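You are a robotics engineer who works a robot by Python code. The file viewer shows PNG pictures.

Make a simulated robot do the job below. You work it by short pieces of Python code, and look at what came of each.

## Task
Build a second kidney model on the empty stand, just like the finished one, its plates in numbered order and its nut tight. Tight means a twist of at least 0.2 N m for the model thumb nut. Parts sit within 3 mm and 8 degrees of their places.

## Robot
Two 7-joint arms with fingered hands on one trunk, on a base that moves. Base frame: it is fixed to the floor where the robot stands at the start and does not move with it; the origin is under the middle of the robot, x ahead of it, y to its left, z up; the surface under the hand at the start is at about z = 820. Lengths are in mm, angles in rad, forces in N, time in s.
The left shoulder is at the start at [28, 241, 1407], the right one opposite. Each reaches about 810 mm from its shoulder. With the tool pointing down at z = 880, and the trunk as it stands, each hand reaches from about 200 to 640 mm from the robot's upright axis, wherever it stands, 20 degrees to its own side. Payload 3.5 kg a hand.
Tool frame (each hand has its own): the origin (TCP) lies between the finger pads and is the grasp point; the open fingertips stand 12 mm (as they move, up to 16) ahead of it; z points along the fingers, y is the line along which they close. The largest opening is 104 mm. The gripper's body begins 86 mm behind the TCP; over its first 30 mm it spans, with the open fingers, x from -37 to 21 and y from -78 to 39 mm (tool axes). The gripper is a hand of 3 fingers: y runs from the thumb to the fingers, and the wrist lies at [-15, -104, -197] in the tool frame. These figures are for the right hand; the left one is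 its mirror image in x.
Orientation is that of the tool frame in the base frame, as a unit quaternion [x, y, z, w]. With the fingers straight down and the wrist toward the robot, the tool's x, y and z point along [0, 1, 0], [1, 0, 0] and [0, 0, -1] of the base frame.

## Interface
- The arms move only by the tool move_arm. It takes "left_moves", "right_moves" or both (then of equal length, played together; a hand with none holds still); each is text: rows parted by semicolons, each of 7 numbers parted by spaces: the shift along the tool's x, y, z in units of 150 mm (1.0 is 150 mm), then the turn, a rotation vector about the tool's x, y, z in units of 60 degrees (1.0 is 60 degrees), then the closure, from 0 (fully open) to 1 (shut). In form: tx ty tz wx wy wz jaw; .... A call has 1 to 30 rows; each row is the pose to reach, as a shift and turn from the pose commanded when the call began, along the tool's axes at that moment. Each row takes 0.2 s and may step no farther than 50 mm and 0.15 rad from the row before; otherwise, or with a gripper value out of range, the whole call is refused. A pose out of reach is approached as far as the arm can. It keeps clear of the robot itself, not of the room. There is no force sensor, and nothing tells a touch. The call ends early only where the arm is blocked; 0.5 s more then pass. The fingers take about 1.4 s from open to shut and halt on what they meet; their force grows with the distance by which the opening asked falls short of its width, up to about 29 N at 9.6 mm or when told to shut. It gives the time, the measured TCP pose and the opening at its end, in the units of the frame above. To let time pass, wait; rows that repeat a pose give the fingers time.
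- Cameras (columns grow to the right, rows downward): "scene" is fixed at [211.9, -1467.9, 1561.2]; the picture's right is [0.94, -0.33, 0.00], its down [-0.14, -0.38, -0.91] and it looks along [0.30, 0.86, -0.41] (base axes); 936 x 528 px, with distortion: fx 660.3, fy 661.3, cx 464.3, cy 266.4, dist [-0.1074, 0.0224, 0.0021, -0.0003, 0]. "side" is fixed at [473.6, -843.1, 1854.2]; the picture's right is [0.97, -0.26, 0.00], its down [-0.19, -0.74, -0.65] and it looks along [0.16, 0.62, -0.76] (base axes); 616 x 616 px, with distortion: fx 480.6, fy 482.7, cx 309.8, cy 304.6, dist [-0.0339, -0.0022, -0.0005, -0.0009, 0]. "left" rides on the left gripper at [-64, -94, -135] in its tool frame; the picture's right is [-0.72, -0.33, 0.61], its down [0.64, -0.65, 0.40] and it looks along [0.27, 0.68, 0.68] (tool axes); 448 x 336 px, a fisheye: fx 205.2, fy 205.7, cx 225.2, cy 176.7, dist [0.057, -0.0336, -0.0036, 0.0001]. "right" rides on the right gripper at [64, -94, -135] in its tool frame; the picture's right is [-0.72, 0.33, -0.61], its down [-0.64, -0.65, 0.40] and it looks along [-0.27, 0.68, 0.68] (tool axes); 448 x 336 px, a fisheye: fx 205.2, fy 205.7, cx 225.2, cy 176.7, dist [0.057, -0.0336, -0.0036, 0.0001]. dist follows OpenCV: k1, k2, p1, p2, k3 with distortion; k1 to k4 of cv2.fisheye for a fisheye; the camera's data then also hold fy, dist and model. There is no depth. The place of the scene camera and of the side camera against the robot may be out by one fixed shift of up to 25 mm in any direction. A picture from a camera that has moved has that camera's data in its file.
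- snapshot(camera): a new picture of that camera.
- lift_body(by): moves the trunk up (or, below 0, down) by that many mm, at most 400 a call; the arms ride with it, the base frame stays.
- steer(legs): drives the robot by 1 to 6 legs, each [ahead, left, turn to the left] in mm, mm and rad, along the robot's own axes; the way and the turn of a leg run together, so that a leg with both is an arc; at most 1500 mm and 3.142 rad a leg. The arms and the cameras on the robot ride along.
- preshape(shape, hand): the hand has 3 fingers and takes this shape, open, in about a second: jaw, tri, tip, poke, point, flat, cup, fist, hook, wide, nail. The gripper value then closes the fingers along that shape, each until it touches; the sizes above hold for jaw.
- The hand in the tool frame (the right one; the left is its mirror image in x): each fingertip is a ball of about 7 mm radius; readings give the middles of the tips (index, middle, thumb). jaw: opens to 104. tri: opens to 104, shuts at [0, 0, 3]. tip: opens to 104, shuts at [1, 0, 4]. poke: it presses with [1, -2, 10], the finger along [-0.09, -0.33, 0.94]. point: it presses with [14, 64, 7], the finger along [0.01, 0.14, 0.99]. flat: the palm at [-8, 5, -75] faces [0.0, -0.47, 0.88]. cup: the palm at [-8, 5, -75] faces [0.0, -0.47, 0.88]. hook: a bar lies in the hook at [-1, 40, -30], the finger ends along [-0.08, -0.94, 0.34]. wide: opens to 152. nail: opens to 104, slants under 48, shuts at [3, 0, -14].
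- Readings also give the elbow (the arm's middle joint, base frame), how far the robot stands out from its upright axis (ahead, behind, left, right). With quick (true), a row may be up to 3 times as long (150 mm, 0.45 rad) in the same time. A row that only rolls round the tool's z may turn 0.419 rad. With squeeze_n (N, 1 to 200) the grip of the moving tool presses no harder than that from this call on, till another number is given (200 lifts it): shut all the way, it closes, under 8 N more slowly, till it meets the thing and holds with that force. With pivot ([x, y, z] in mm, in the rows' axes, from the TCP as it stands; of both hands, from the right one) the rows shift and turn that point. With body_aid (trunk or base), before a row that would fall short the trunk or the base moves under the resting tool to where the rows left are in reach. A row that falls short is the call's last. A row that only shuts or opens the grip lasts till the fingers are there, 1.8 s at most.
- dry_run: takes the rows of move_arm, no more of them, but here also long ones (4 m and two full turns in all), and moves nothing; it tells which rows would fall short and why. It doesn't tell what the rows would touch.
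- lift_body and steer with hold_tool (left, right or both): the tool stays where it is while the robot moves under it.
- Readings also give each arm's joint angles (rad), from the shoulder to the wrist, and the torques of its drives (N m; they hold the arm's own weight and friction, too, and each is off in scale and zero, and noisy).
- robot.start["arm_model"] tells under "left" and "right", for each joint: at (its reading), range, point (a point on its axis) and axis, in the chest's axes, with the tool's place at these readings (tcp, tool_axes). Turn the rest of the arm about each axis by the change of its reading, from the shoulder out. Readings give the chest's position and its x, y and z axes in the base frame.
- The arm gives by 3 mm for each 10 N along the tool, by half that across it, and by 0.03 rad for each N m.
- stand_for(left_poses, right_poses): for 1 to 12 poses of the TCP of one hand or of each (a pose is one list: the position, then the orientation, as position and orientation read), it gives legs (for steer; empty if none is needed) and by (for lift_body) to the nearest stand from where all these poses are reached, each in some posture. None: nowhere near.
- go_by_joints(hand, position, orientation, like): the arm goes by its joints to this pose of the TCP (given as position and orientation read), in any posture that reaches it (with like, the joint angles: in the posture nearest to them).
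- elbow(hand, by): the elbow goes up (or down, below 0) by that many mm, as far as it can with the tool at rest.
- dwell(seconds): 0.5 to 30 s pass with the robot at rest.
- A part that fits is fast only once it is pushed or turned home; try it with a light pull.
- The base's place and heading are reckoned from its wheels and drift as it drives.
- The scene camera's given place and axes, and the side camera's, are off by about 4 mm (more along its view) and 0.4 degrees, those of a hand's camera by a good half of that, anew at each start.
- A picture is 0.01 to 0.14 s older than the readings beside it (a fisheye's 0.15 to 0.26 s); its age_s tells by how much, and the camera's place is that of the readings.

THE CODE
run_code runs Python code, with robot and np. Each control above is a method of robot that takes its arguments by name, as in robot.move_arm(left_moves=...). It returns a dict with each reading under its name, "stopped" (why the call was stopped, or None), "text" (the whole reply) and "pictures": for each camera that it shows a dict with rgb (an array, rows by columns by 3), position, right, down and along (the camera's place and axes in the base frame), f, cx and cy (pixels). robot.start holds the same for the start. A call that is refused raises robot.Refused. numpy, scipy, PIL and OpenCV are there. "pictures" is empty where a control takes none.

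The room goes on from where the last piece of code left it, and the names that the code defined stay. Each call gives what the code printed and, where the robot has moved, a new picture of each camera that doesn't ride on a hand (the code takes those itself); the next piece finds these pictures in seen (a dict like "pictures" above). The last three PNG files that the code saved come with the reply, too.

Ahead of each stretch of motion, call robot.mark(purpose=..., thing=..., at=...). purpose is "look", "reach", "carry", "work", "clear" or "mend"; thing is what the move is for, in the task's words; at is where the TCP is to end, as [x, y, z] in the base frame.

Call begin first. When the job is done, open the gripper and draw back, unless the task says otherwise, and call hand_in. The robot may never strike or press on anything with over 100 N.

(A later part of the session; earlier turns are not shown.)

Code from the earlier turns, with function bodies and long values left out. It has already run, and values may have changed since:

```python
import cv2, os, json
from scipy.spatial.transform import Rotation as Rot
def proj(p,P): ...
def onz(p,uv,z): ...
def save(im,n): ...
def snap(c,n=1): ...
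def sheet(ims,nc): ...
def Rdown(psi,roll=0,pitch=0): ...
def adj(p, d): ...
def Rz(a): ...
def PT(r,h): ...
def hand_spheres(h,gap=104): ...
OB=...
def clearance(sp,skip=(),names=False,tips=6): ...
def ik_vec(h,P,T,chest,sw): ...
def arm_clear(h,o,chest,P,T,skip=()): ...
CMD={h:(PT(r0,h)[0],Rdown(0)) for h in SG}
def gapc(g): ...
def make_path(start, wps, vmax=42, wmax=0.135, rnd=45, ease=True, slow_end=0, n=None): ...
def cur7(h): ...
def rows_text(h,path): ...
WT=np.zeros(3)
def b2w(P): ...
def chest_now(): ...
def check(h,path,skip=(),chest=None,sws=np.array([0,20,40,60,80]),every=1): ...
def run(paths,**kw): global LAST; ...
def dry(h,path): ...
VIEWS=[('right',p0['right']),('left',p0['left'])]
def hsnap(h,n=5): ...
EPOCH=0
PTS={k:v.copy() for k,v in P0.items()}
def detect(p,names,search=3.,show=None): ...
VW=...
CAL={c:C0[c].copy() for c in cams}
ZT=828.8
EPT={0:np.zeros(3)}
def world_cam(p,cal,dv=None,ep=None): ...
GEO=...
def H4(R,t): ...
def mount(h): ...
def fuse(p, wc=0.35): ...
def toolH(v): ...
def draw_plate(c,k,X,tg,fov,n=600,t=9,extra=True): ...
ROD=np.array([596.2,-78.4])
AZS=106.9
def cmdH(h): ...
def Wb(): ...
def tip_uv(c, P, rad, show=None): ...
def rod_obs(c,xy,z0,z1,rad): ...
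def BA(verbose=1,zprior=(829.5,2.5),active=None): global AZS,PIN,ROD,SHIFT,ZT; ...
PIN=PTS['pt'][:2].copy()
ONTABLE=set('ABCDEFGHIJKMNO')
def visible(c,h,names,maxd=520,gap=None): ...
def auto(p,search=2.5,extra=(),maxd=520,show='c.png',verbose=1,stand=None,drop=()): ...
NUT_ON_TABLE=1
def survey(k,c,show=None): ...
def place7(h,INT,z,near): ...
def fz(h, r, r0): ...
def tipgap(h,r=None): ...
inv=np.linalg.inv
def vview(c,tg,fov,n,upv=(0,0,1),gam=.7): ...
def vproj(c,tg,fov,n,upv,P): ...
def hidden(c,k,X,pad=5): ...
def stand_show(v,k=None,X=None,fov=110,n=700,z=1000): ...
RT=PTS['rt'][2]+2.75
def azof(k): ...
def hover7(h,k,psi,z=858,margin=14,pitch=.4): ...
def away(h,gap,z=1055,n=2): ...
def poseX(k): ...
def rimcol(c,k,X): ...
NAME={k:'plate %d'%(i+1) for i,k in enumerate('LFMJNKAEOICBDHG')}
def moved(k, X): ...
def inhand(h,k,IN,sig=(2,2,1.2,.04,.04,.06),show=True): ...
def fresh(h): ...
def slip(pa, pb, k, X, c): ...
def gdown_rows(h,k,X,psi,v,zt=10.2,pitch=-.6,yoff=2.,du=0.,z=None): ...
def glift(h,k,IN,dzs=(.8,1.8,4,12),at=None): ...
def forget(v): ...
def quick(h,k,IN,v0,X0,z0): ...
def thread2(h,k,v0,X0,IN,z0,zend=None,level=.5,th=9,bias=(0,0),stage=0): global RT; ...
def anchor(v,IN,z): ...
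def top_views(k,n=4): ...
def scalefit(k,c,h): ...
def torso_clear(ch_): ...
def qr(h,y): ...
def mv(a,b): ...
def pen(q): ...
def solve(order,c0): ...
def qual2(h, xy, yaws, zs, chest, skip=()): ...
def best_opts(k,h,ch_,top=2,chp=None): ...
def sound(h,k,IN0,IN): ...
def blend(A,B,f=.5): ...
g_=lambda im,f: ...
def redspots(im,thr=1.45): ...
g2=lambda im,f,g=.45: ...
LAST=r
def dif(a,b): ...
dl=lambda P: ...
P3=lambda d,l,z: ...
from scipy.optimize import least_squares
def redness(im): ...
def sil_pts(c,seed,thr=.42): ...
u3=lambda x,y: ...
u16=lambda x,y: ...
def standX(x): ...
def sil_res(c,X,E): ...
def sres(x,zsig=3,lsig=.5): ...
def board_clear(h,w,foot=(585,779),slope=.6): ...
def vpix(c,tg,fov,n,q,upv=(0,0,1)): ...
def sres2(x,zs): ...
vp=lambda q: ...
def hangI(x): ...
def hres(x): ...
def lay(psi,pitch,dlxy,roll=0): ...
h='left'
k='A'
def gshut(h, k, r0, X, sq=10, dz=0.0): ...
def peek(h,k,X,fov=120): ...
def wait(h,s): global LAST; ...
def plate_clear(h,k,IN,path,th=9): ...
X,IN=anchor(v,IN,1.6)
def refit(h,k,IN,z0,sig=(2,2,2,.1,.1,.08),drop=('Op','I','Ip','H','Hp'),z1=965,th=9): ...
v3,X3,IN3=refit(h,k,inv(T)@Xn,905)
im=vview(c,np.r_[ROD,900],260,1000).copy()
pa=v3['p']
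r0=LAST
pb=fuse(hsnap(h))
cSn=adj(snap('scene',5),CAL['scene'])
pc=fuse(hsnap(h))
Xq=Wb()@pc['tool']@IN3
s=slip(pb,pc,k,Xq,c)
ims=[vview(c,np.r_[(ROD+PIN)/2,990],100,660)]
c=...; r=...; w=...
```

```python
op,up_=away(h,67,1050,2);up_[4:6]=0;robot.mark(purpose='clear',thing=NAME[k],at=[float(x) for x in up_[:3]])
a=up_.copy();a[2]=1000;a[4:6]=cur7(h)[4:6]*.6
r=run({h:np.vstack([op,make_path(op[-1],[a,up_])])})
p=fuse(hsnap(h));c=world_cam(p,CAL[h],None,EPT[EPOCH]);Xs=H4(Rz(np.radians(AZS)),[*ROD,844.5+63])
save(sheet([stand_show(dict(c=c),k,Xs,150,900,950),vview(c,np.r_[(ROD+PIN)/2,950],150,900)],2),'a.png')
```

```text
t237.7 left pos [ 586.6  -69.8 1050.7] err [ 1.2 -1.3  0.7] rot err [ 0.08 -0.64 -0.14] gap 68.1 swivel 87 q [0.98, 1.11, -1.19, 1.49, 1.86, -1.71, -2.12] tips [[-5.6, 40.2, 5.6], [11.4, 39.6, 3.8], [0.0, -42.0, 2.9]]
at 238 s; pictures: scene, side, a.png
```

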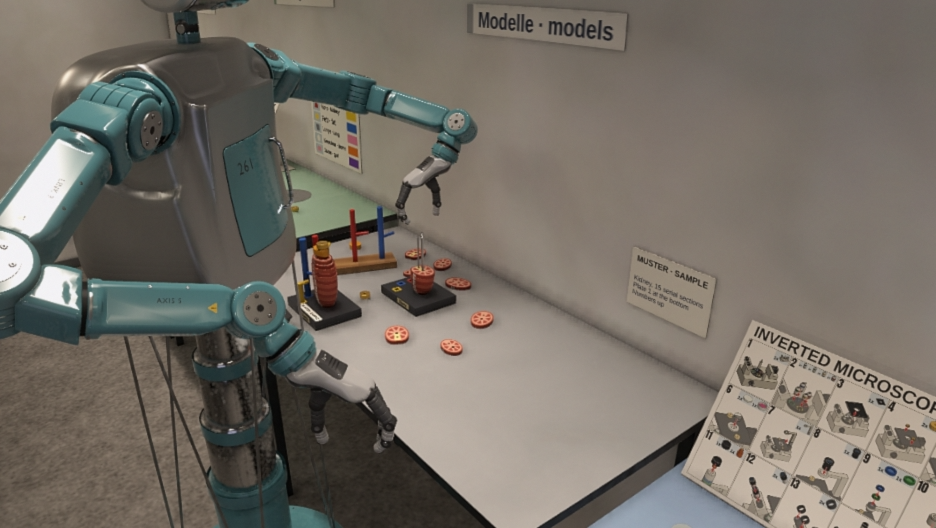

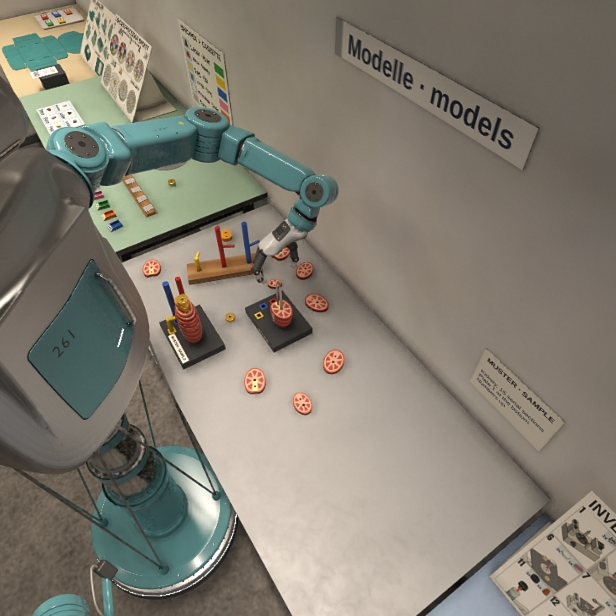

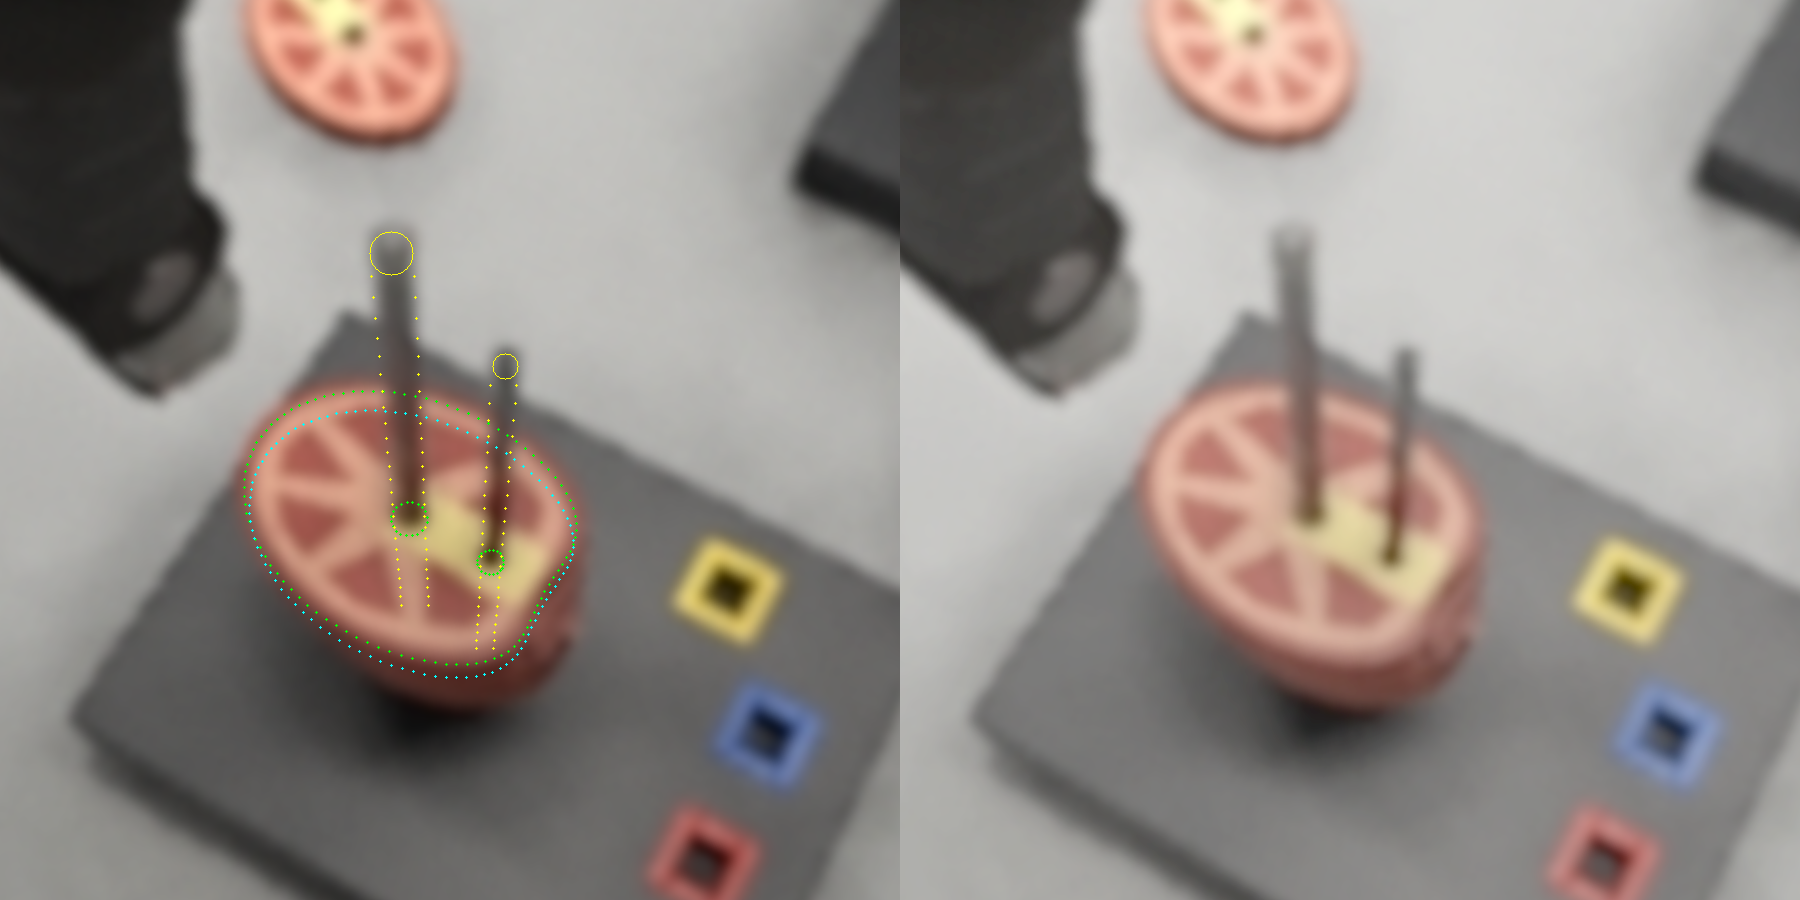

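```python
def edge_names(c,lim=53):
    return [n for n,P in PTS.items() if np.degrees(np.arccos((P-c['position'])@c['along']/np.linalg.norm(P-c['position'])))>lim]
def stand_view(h,k=None,IN=None,z0=910,z1=1000,verbose=1,show=None,p=None):
    p=p or fuse(hsnap(h));c=world_cam(p,CAL[h],None,EPT[EPOCH]);dr=['Op']+edge_names(c)
    if k:
        X=Wb()@p['tool']@IN;dr+=hidden(c,k,X);z1=z0
        for z_ in np.arange(min(RT-3,X[2,3]-12),z0,-2.):
            PTS['_a']=np.r_[ROD,z_];q=hidden(c,k,X,2);z1=z_
            if '_a' not in q: break
        PTS.pop('_a',0)
    return auto(p,extra=('ys','bs','rs'),drop=dr,stand=dict(z0=z0,z1=max(z1-2,z0+1),tip=False),show=show,maxd=440,verbose=verbose)
def tip_bias(c,show=None):
    out=[]
    for n,rad in(('rt',2.75),('pt',1.9)):
        uv,z,q=tip_uv(c,PTS[n],rad,show);d=onz(c,uv,PTS[n][2])[:2]-PTS[n][:2];out.append((d,q));print(n,'seen at',d.round(2),'misfit %.2f'%q)
    return out
for i in range(59,len(VW)):
    for n in edge_names(VW[i]['c'],56): VW[i]['obs'].pop(n,None)
for i in(62,): forget(VW[i])
v=stand_view(h,z0=915,p=p,show='b.png');sh=[];tb_=tip_bias(v['c'],sh);print('raw');tip_bias(world_cam(p,CAL[h],None,EPT[EPOCH]),sh);save(sheet(sh,4),'a.png')
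```

```text
ZT 829.67+-0.56 rms 0.62 rod [ 597.47  -79.23 1004.93] az 107.9 sp 18.06 stand z 844.50 cal {'l': [1.9, -2.0, 4.6], 'r': [0.2, -0.1, 0.7]}
67 left dv [ 0.41  0.41 -2.26] [-0.06 -0.1   0.09] n 10 2 13 rms 0.86 {}
epochs {5: ([0.0, 0.0], 0.0), 6: ([8.8, -5.4], -0.43)}
rt seen at [1.03 0.62] misfit 0.09
pt seen at [1.1  0.48] misfit 0.02
raw
rt seen at [-0.34 -0.88] misfit 0.09
pt seen at [-0.21 -0.65] misfit 0.03
at 238 s; pictures: b.png, a.png
```

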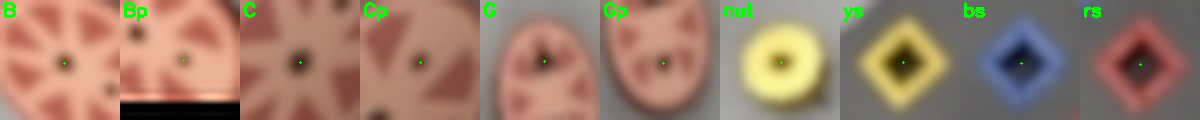

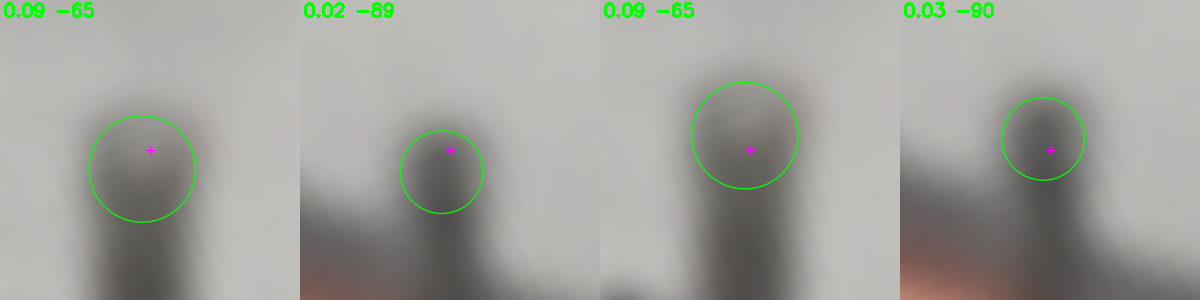

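```python
for n,uv in v['obs'].items(): print(n,(uv-proj(world_cam(p,CAL[h],None,EPT[EPOCH]),PTS[n])).round(2),(uv-proj(v['c'],PTS[n])).round(2),uv.round(0))
```

```text
B [-0.96 -0.72] [-0.15 -0.38] [247. 324.]
Bp [-0.85 -0.65] [-0.04 -0.34] [255. 329.]
C [-0.23  0.08] [0.19 0.23] [362. 304.]
Cp [-0.07  0.1 ] [0.29 0.29] [369. 294.]
G [-0.03 -0.73] [ 0.09 -0.1 ] [398. 210.]
Gp [-0.06 -0.55] [0.05 0.02] [400. 221.]
nut [-0.75 -0.92] [-0.23 -0.08] [315. 169.]
ys [-0.66 -0.8 ] [-0.09 -0.09] [317. 209.]
bs [-0.66 -0.77] [-0.18 -0.08] [337. 211.]
rs [-0.6  -0.75] [-0.17 -0.14] [350. 225.]
at 238 s; pictures: none, as the robot has not moved
```

```python
forget(v);BA(0)
def marks(c,drop=(),pts=None,maxd=440,lim=53):
    names=[k_+s for k_ in sorted(ONTABLE) for s in('','p')]+['nut']*NUT_ON_TABLE+['ys','bs','rs']
    names=[n for n in visible(c,c['hand'],names,maxd) if n not in drop and n not in edge_names(c,lim) and n!='Op' and 8<proj(c,PTS[n])[1]<322]
    return detect(c,names,2.5,[])
def solve(p,obs,P,sig,rods=(),x0=np.zeros(6),prior=(.5,.5,.35,.0026,.0026,.0026)):
    h_=p['hand'];cam=lambda x:world_cam(p,CAL[h_],x,EPT[EPOCH])
    def res(x):
        c=cam(x);r_=[(proj(c,P[n])-q)/sig.get(n,sig['*']) for n,q in obs.items()]+[[(proj(c,np.r_[P[n][:2],z])-q)@nr/.3] for n,z,q,nr in rods]
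        r_=np.concatenate(r_);r_=np.sign(r_)*np.sqrt(8*np.log1p(r_**2/8));return np.r_[r_,(x-x0)/prior]
    o=least_squares(res,x0,x_scale=np.array(prior),jac=lambda x:np.stack([(res(x+e*1e-3)-res(x-e*1e-3))/(2e-3*e.sum()) for e in np.diag(prior)],1))
    c=cam(o.x);print('dv',o.x[:3].round(2),np.degrees(o.x[3:]).round(2),{n:(q-proj(c,P[n])).round(1).tolist() for n,q in obs.items() if np.linalg.norm(q-proj(c,P[n]))>.45},'n',len(obs),len(rods))
    return dict(cam=h_,p=p,c=c,dv=o.x,obs=obs)
def rods_seen(c,k,X,z0):
    z1=z0
    for z_ in np.arange(min(RT-3,X[2,3]-12),z0,-2.):
        PTS['_a']=np.r_[ROD,z_];q=hidden(c,k,X,2);z1=z_
        if '_a' not in q: break
    PTS.pop('_a',0);z1=max(z1-2,z0+1)
    return [('rt',*o) for o in rod_obs(c,ROD,z0,z1,3)]+[('pt',*o) for o in rod_obs(c,PIN,z0,min(z1,987),2)]
def top_view(h,k,IN,z0,p=None,pics=True):
    # first look, with both tips still in sight under the part
    p=p or fuse(hsnap(h));c=world_cam(p,CAL[h],None,EPT[EPOCH]);X=Wb()@p['tool']@IN;obs=marks(c,hidden(c,k,X));sh=[];sig={'*':.45}
    for n,rad in(('rt',2.75),('pt',1.9)):
        uv,z,q=tip_uv(c,PTS[n],rad,sh);hid=n in hidden(c,k,X,2.5);print(n,z.round(2),'misfit %.2f'%q,'hidden' if hid else '')
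        if q<.2 and not hid: obs[n]=uv;sig[n]=.2
    v=solve(p,obs,PTS,sig,rods_seen(c,k,X,z0));v['P']={n:(onz(v['c'],q,PTS[n][2]) if n not in('rt','pt') else PTS[n].copy()) for n,q in obs.items()};v['P'].update(rt=PTS['rt'].copy(),pt=PTS['pt'].copy());v['sh']=sh
    return v
v=top_view(h,k,H4(IN[:3,:3],[0,0,-60]),915,p=p);tip_bias(v['c'])
OB['stack']=((*OB['stack'][0][:2],850),(*OB['stack'][0][:2],880),37)
k='O';HL=hover7(h,k,azof(k)+90,z=852,margin=14,pitch=-.6);w0=cur7(h)
a=w0+(HL-w0)*.62;a[2]=1040;b=HL.copy();b[2]=930
path=make_path(w0,[a,b,HL],rnd=60,slow_end=3);print(len(path));check(h,path,every=2);dry(h,path)
```

```text
rt [-0.17  1.42] misfit 0.09 
pt [-0.35  1.38] misfit 0.02 
dv [ 0.46  1.1  -0.63] [-0.06 -0.17 -0.02] {'C': [0.0, 0.5], 'Cp': [0.2, 0.5], 'G': [0.4, -0.3], 'nut': [-0.3, -0.6], 'ys': [-0.2, -0.5], 'bs': [-0.3, -0.5], 'rs': [-0.2, -0.4]} n 10 2
rt seen at [-0.04 -0.17] misfit 0.09
pt seen at [ 0.07 -0.07] misfit 0.02
25
0 [579, -62, 1050, -163] d459 hand 43 rod mar [-0.64, -0.49, -0.26, -0.02, 0.23] arm [85, 106, 138, 133, 128] torso 274
2 [552, -36, 1048, -149] d432 hand 56 rod mar [-0.65, -0.46, -0.21, 0.06, 0.32] arm [64, 88, 132, 152, 147] torso 287
4 [520, -6, 1047, -134] d404 hand 88 rod mar [-0.64, -0.41, -0.14, 0.14, 0.42] arm [49, 73, 127, 181, 176] torso 293
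6 [488, 24, 1045, -119] d380 hand 99 snut mar [-0.61, -0.37, -0.09, 0.21, 0.42] arm [44, 69, 133, 199, 214] torso 282
8 [457, 54, 1044, -104] d363 hand 91 sred mar [-0.59, -0.33, -0.04, 0.26, 0.19] arm [42, 73, 142, 199, 212] torso 256
10 [425, 84, 1042, -88] d352 hand 75 sred mar [-0.56, -0.3, -0.0, 0.3, 0.08] arm [42, 84, 157, 208, 221] torso 224
12 [394, 113, 1040, -73] d348 hand 72 sred mar [-0.53, -0.26, 0.04, 0.3, 0.02] arm [45, 97, 172, 231, 244] torso 191
14 [362, 143, 1025, -58] d357 hand 80 sred mar [-0.45, -0.2, 0.09, 0.28, 0.02] arm [51, 108, 183, 243, 265] torso 158
16 [331, 173, 999, -43] d377 hand 90 red mar [-0.33, -0.09, 0.18, 0.3, 0.04] arm [56, 116, 188, 242, 266] torso 127
18 [299, 203, 971, -27] d401 hand 72 yel2 mar [-0.19, 0.03, 0.29, 0.34, 0.08] arm [61, 120, 190, 244, 267] torso 101
20 [268, 233, 943, -12] d428 hand 81 yel2 mar [-0.02, 0.18, 0.29, 0.28, 0.13] arm [67, 124, 190, 236, 244] torso 82
22 [252, 248, 877, -4] d475 hand 61 rack mar [0.22, 0.38, 0.31, 0.31, 0.24] arm [71, 118, 174, 182, 187] torso 72
24 [252, 248, 852, -4] d493 hand 53 rack mar [0.28, 0.4, 0.34, 0.34, 0.29] arm [72, 115, 160, 162, 166] torso 73
left hand would fall short: row 19, 20, 21, 22, 23, 24, 25 (row 19: joint 2, 5 at its end (1 is at the shoulder); short by 17.0 mm and 0.087 rad; another posture of the arm reaches the last pose; with body_aid the robot looks for a place from which the rows are in reach)
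left fingertips at the last pose, as now bent (base frame): [[293.0, 239.0, 846.0], [294.0, 255.0, 847.0], [211.0, 251.0, 847.0]]
at 238 s; pictures: scene, side
```

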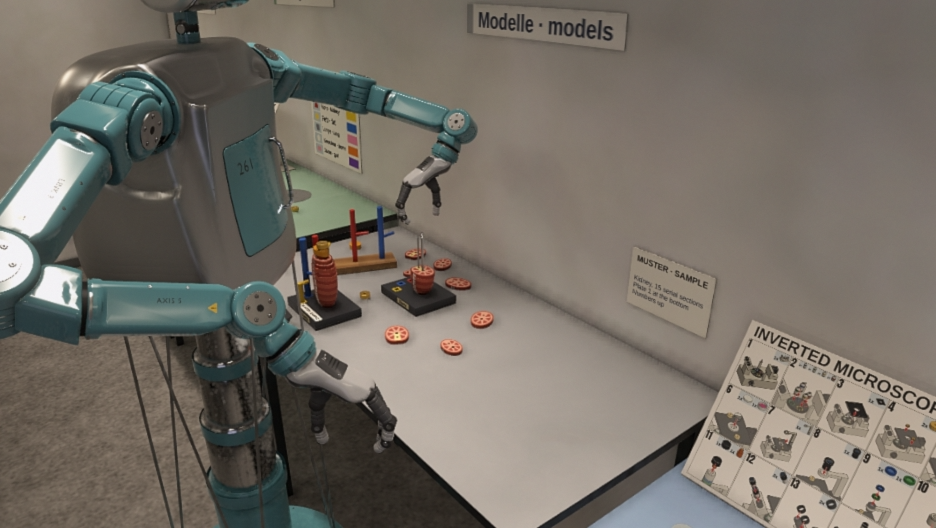

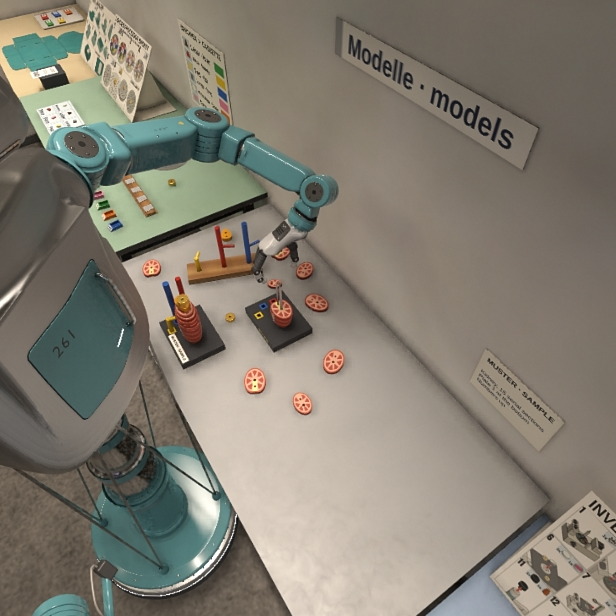

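```python
def dry_s(h,path):
    t=robot.dry_run(**{h+'_moves':rows_text(h,path[:30])})['text'].split('\n')[0];return t[:210]
cands={}
for nm,vias in dict(A=[(540,-20,1045,-80),(330,190,1030,-20)],B=[(560,-40,1045,-50),(330,190,1030,0)],C=[(520,0,1045,-30),(330,190,1020,10)],D=[(500,60,1040,-90),(340,260,1000,-30)],E=[(520,20,1045,-60),(370,200,1030,0)]).items():
    wps=[np.array([*x,0,0,HL[6]]) for x in vias]+[b,HL];pth=make_path(w0,wps,rnd=60,slow_end=3);cands[nm]=pth;print(nm,len(pth),dry_s(h,pth))
```

```text
A 27 every row is in reach
B 30 every row is in reach
C 31 every row is in reach
D 25 left hand would fall short: row 20, 21, 22, 23, 24, 25 (row 20: joint 2, 5 at its end (1 is at the shoulder); short by 18.0 mm and 0.07 rad; another posture of the arm reaches the last pose; with body_aid the r
E 29 left hand would fall short: row 24, 25, 26, 27, 28, 29 (row 24: joint 2, 3 at its end (1 is at the shoulder); short by 11.0 mm and 0.0 rad; another posture of the arm reaches the last pose; with body_aid the ro
at 238 s; pictures: scene, side
```

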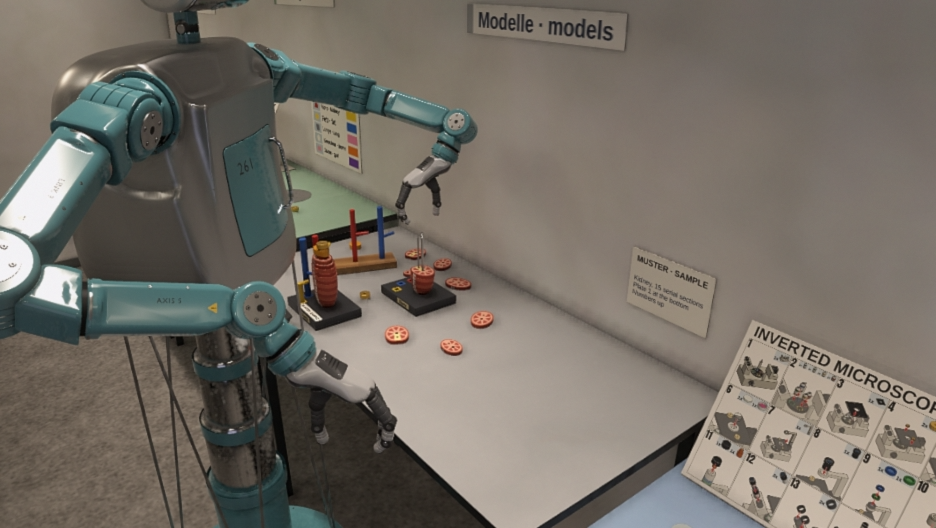

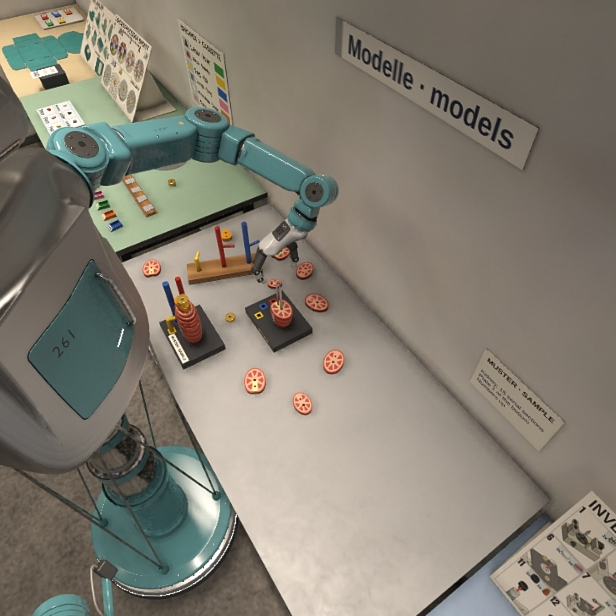

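```python
def min_clear(h,path,skip=(),sws=(20,40,60,80)):
    ch_=chest_now();Rw=Rz(WT[2]);ch_=(b2w(ch_[0]),Rw@ch_[1]);P=b2w(path[:,:3]);T=np.array([Rw@Rdown(*w[3:6]) for w in path]);o=ik_vec(h,P,T,ch_,np.radians(np.array(sws)));cl,ct=arm_clear(h,o,ch_,P,T,skip)
    hc=[clearance(np.c_[P[i]+hand_spheres(h,104*(1-w[6]))[:,:3]@T[i].T,hand_spheres(h,104*(1-w[6]))[:,3]],skip,True) for i,w in enumerate(path)];i=int(np.argmin([x[0] for x in hc]))
    ac=np.where(o['mar']>0,cl,999).min(1);print('hand %d %s at row %d; arm %d at row %d; torso %d'%(hc[i][0],hc[i][1],i,ac.min(),ac.argmin(),ct.max(1).min()));return min(hc[i][0],ac.min())
path=cands['A']
if min_clear(h,path)>25:
    robot.mark(purpose='reach',thing=NAME[k],at=[float(HL[0]),float(HL[1]),832.]);r=run({h:path})
    p=fuse(hsnap(h));c=world_cam(p,CAL[h],None,EPT[EPOCH]);save(sheet([draw_plate(c,k,poseX(k),PTS[k],100,660,extra=False),vview(c,PTS[k],100,660),cv2.resize(c['rgb'],(660,495))],3),'a.png')
```

```text
hand 37 rod at row 10; arm 63 at row 11; torso 72
t244.5 left pos [255.1 249.5 852.1] err [3.5 1.1 0.1] rot err [-0.07 -0.29  0.19] gap 68.0 swivel 81 q [-0.87, 0.01, 1.12, 1.32, 1.72, -0.92, -1.57] tips [[-5.6, 40.2, 5.6], [11.4, 39.6, 3.8], [0.0, -42.0, 2.9]]
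at 245 s; pictures: scene, side, a.png
```

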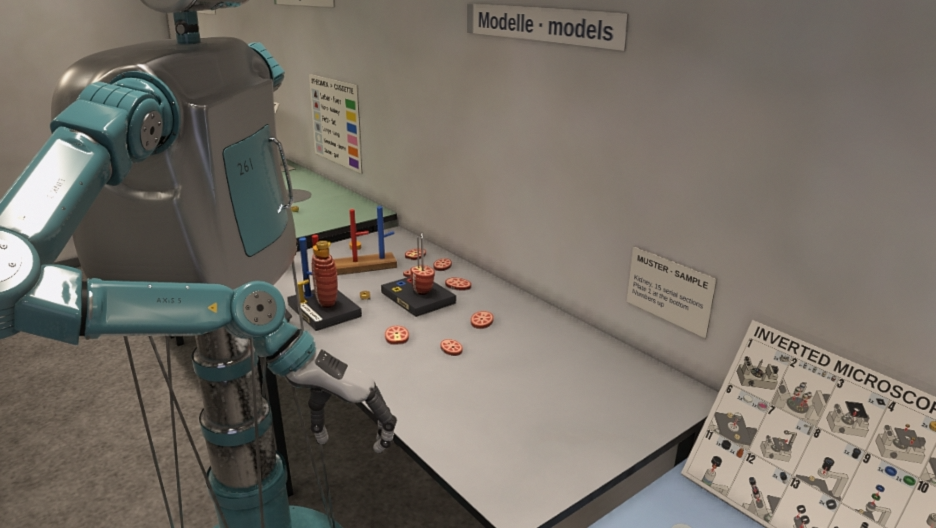

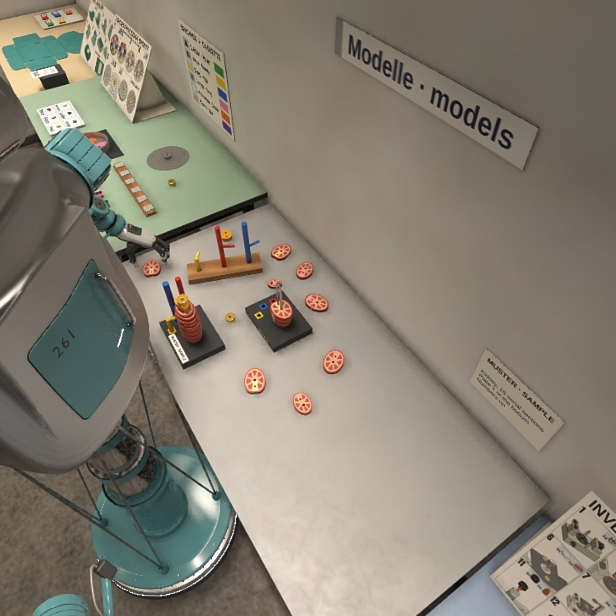

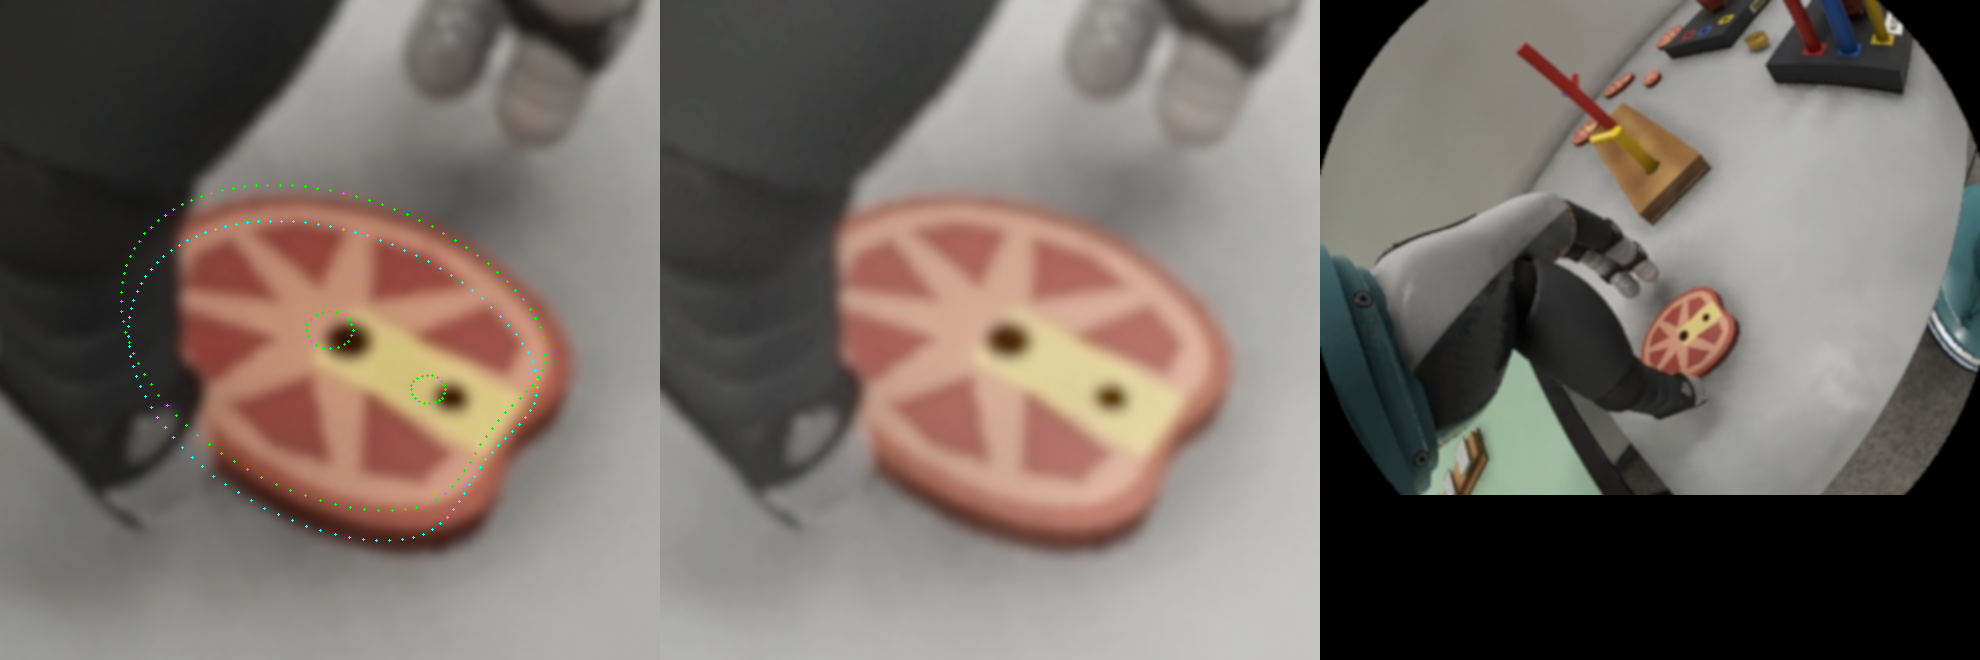

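```python
def rawview(h,p=None):
    p=p or fuse(hsnap(h));return dict(cam=h,p=p,c=world_cam(p,CAL[h],None,EPT[EPOCH]),dv=np.zeros(6),obs={})
v=rawview(h,p);c=v['c'];a=onz(c,vpix(c,PTS[k],100,660,(349,340)),ZT);b=onz(c,vpix(c,PTS[k],100,660,(451,398)),ZT)
moved(k,H4(Rz(np.arctan2(*(b-a)[1::-1])),a));sh=[];X=survey(k,c,sh);print(rimcol(c,k,X));save(sheet(sh,2),'a.png')
rows=gdown_rows(h,k,X,azof(k)+90,v,zt=11.2,du=GEO[k][3]*.45-.4);print(rows[-1].round(1),toolH(v)[:3,3]-b2w(CMD[h][0]))
```

```text
O spacing 18.15 az -92.7 [261.99 239.94 829.66] size [74.7 53.   1.3  9.4] err 0.36 n 55
(array([70., 34., 27.], dtype=float32), np.float32(0.48), np.float32(0.39), 4.4)
[251.9 245.1 832.2  -4.8   0.   -0.6   0.4] [ 2.004  0.104 -0.45 ]
at 245 s; pictures: a.png
```

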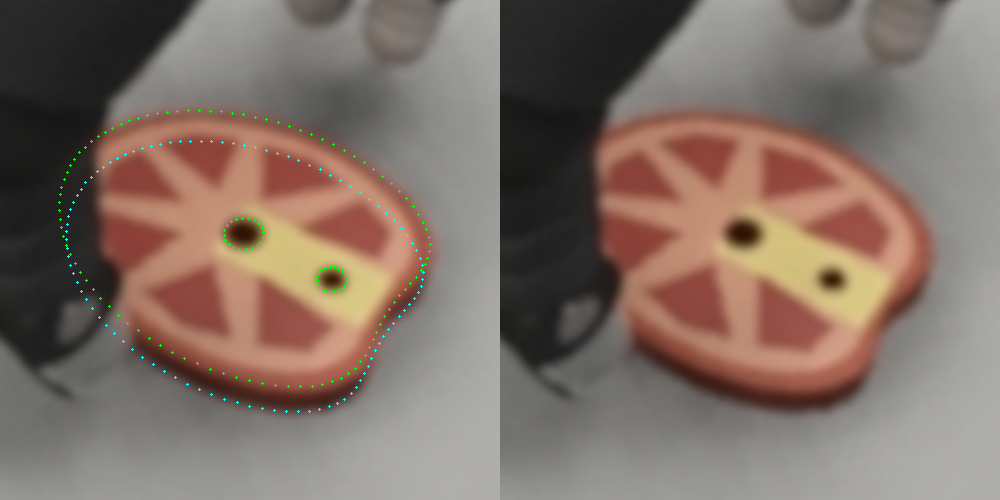

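```python
r0=LAST;rows=gdown_rows(h,k,X,azof(k)+90,v,zt=10.5,du=GEO[k][3]*.45-.4);rows[:,6]=gapc(63)
r=run({h:rows});F=fz(h,r,r0);print(rows[-1].round(1),'force',F);p=peek(h,k,X)
print('cam z err',((p['raw']@inv(mount(h)))[:3,3]-CMD[h][0]).round(1),((v['p']['raw']@inv(mount(h)))[:3,3]-v['p']['cmd'][0]).round(1))
```

```text
t245.7 left pos [253.4 245.9 830.2] err [ 1.5  0.8 -1.3] rot err [-0.22 -0.12  0.06] gap 64.1 swivel 80 q [-0.83, 0.02, 1.11, 1.25, 1.72, -0.91, -1.63] tips [[-5.4, 38.7, 4.8], [11.6, 39.1, 4.1], [-0.2, -39.1, 2.6]]
[251.9 245.1 831.5  -4.8   0.   -0.6   0.4] force [ 0.1 -1.5  7.4]
cam z err [ 0.8 -0.3  0.4] [ 2.6 -0.9 -1.6]
at 246 s; pictures: scene, side, a.png
```

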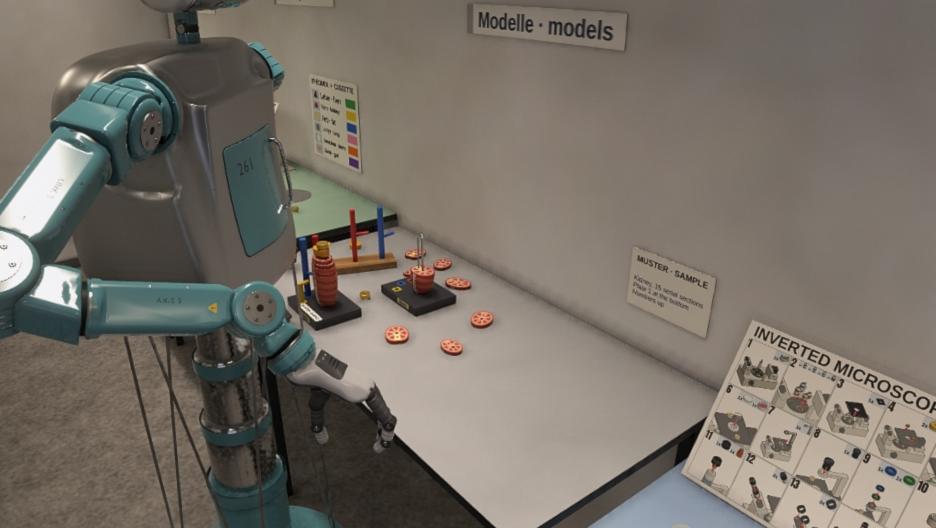

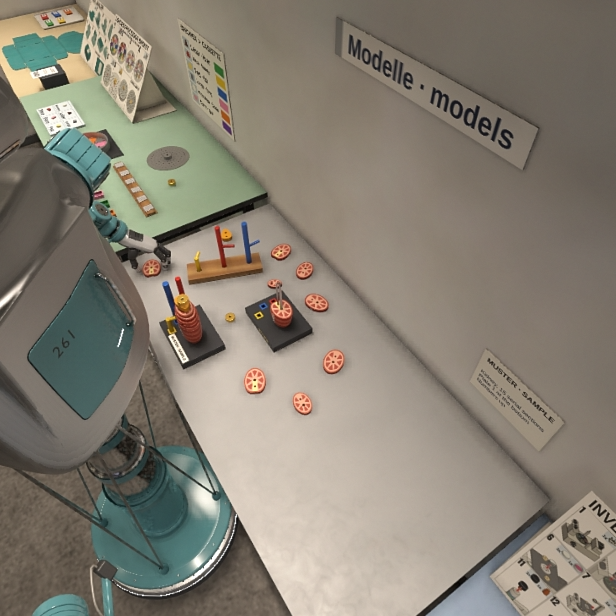

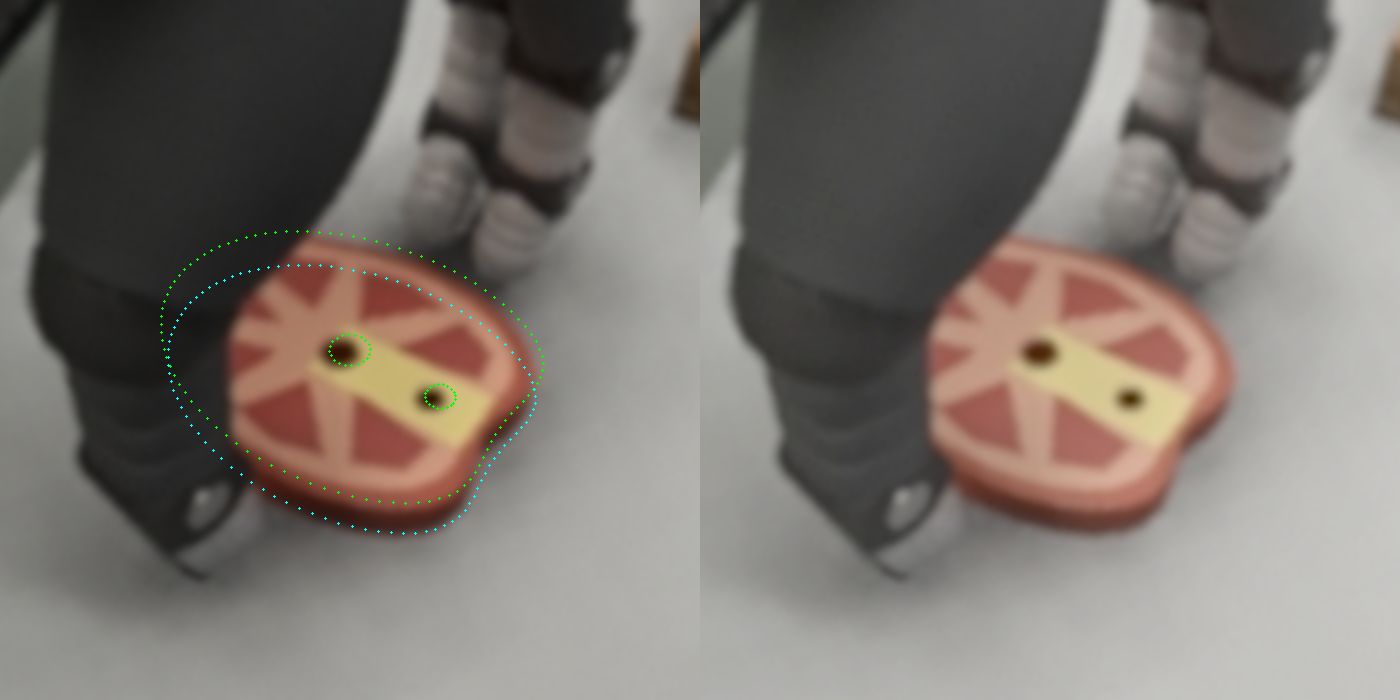

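```python
def grab(h,k,X,r0,wd,sq=10,dz=0.,dzs=(.6,1.6,3.2,7,14),lift=True):
    w=cur7(h);w[6]=1;r=run({h:np.array([w])},squeeze_n=sq);r=wait(h,.8);print('force',fz(h,r,r0),'sink %.1f'%(wd-tipgap(h)))
    T_=Wb()@cmdH(h);T_[:3,3]=.5*(T_[:3,3]+b2w(PT(LAST,h)[0]));T_[2,3]=ZT+2.0+dz;IN0=inhand(h,k,inv(T_)@X,(4,4,.3,.002,.002,.06));pa=VIEWS[-1][1];t0=np.array(LAST[h+'_fingertips'])
    if not(1.8<wd-tipgap(h)<5.5) or not lift: print('NOT lifting');return IN0,False
    IN=glift(h,k,IN0,dzs=dzs);pb=VIEWS[-1][1];c=world_cam(pb,CAL[h],None,EPT[EPOCH]);s=slip(pa,pb,k,Wb()@pb['tool']@IN,c);dt=np.array(LAST[h+'_fingertips'])[:,1]-t0[:,1]
    ok=np.abs(s[0]).max()<.6 and s[1]>.85;print('slip',s,'tips moved',dt.round(1),'OK' if ok else 'DOUBTFUL');return IN,ok
IN,ok=grab(h,k,X,r0,GEO[k][1]-.7)
```

```text
t246.4 left pos [252.7 245.7 832.3] err [0.8 0.6 0.8] rot err [-0.14 -0.04  0.06] gap 54.3 swivel 80 q [-0.83, 0.02, 1.11, 1.25, 1.72, -0.91, -1.63] tips [[-6.6, 34.0, 5.2], [11.1, 31.1, 4.1], [-0.4, -37.0, 2.9]]
t 247.3 opening 46.3 tip gap 49.0 [[-6.6, 26.9, 4.5], [11.2, 27.0, 3.2], [-0.4, -36.1, 3.0]]
force [-1.9 -0.3  5.1] sink 3.3
shift [-1.03 -3.26  0.18] +- [0.09 0.14 0.2 ] turn [0.   0.   0.63] +- [0.   0.   0.13] rms [(2060, 0.23)]
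in hand [ 2.92 -3.91  1.78] yaw -86.8 tilt [0.  0.6] | tips from rim [4.6, 5.4, 5.8] above top [-2.4 -1.1 -1.6] holes px [[230.62, 226.39], [246.4, 212.81]]
t248.8 left pos [253.8 246.5 843.7] err [ 1.9  1.4 -1.8] rot err [ 0.02 -0.21  0.06] gap 44.7 swivel 81 q [-0.86, 0.0, 1.11, 1.31, 1.71, -0.91, -1.59] tips [[-6.8, 27.3, 4.2], [11.2, 27.0, 3.2], [-0.5, -35.0, 2.4]]
tip gap 48.2
shift [ 0.14  0.2  -0.39] +- [0.17 0.27 0.39] turn [ 0.33 -0.77 -0.36] +- [0.3  0.3  0.18] rms [(2026, 0.23)]
in hand [ 2.79 -3.7   2.17] yaw -87.1 tilt [0.8 0.2] | tips from rim [4.8, 5.2, 4.9] above top [-2.  -0.8 -0.4] holes px [[230.92, 226.21], [246.57, 212.67]]
slip (array([ 0.25, -0.16]), np.float64(0.98)) tips moved [0.4 0.  1.1] OK
at 249 s; pictures: scene, side, a.png
```

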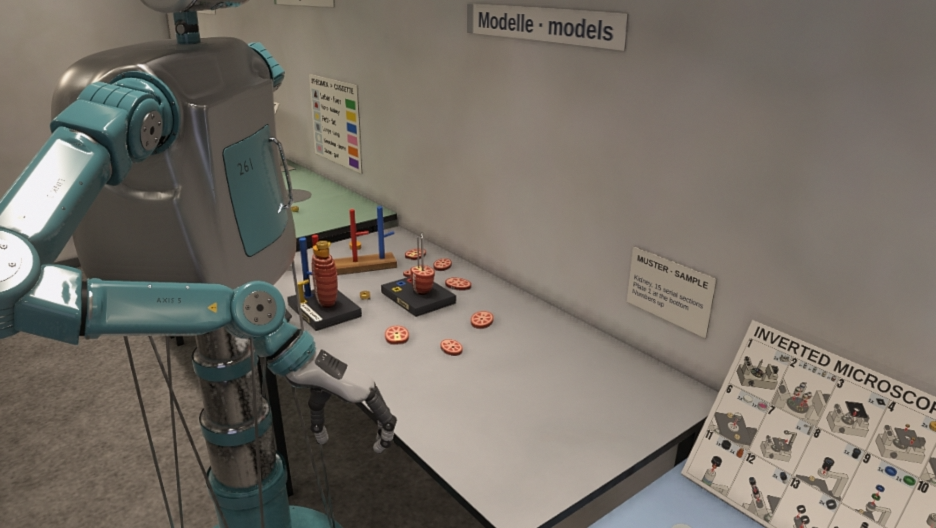

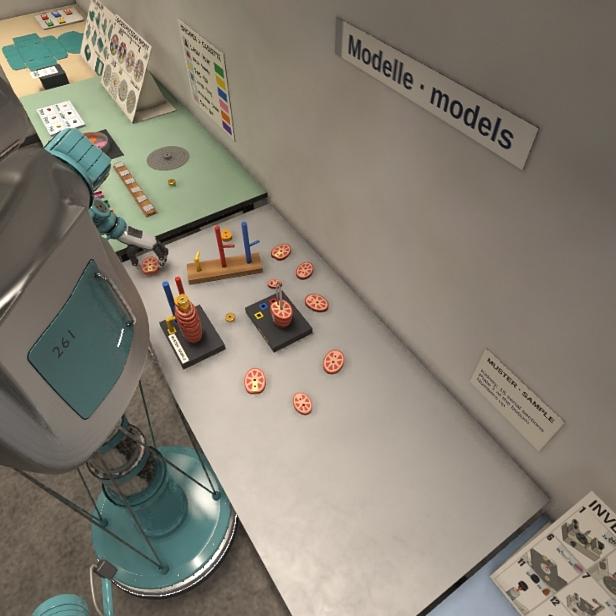

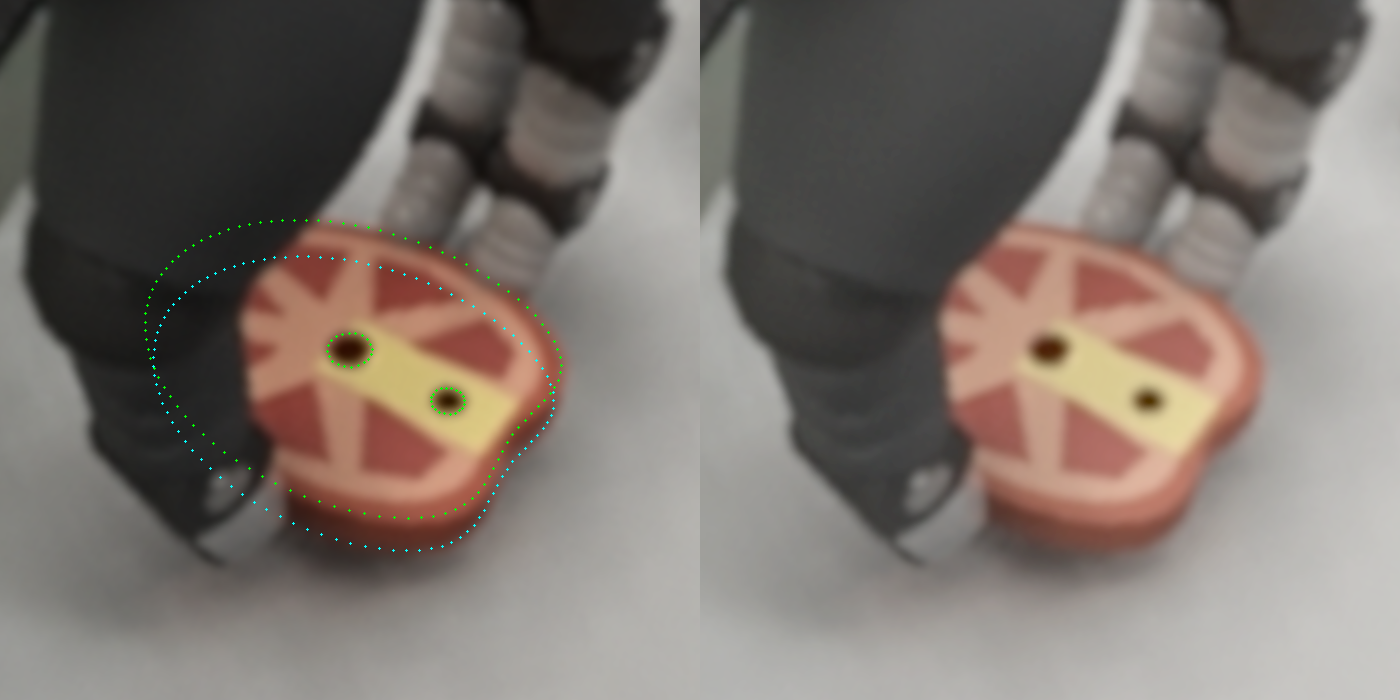

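```python
pa=VIEWS[-1][1];r=wait(h,.6);pb=fuse(hsnap(h));c=world_cam(pb,CAL[h],None,EPT[EPOCH]);print('slip',slip(pa,pb,k,Wb()@pb['tool']@IN,c))
def over_rod(h,IN,near,z=1051,off=(1.5,0,0)):
    t=place7(h,IN,z,near);t[:3]-=off;return t
w0=cur7(h);tgt=over_rod(h,IN,-162);print(tgt.round(1))
b=w0.copy();b[2]=930
for nm,vias in dict(A=[(330,190,1035,-20),(540,-20,1052,-80)],B=[(320,190,1040,-30),(500,30,1052,-100)],C=[(320,190,1040,-40)]).items():
    wps=[b]+[np.array([*x,0,0,1]) for x in vias]+[tgt];pth=make_path(w0,wps,vmax=40,rnd=60,slow_end=3);cands[nm]=pth;print(nm,len(pth),dry_s(h,pth));min_clear(h,pth);print(plate_clear(h,k,IN,pth))
```

```text
t 249.4 opening 44.7 tip gap 48.2 [[-6.8, 27.3, 4.2], [11.2, 27.0, 3.2], [-0.5, -35.0, 2.4]]
slip (array([0., 0.]), np.float64(1.0))
[ 583.8  -67.3 1053.1 -164.5    0.8   -0.2    1. ]
A 27 every row is in reach
hand 34 rod at row 23; arm 64 at row 13; torso 71
['28tab', '58tab', '78tab', '101yel', '103yel', '111yel', '93red', '74red', '66red', '73red', '89sre', '105sre', '87pin', '64pin', '50rod', '43rod', '39rod', '35rod', '34rod', '33rod', '33rod', '33rod', '34rod', '33rod', '34rod', '34rod', '34rod']
B 26 every row is in reach
hand 35 rod at row 24; arm 115 at row 0; torso 71
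['28tab', '57tab', '78tab', '105yel', '108yel', '118yel', '108red', '92red', '77red', '70red', '69red', '77red', '89red', '100sre', '113sre', '96pin', '80pin', '68pin', '58rod', '46rod', '37rod', '33rod', '33rod', '33rod', '34rod', '34rod']
C 25 every row is in reach
hand 35 rod at row 23; arm 115 at row 0; torso 71
['29tab', '58tab', '79tab', '106yel', '107yel', '114yel', '118red', '104red', '89red', '78red', '72red', '73red', '79sre', '80sre', '85sre', '94sre', '106sre', '86pin', '68pin', '53rod', '37rod', '32rod', '33rod', '34rod', '34rod']
at 249 s; pictures: scene, side
```

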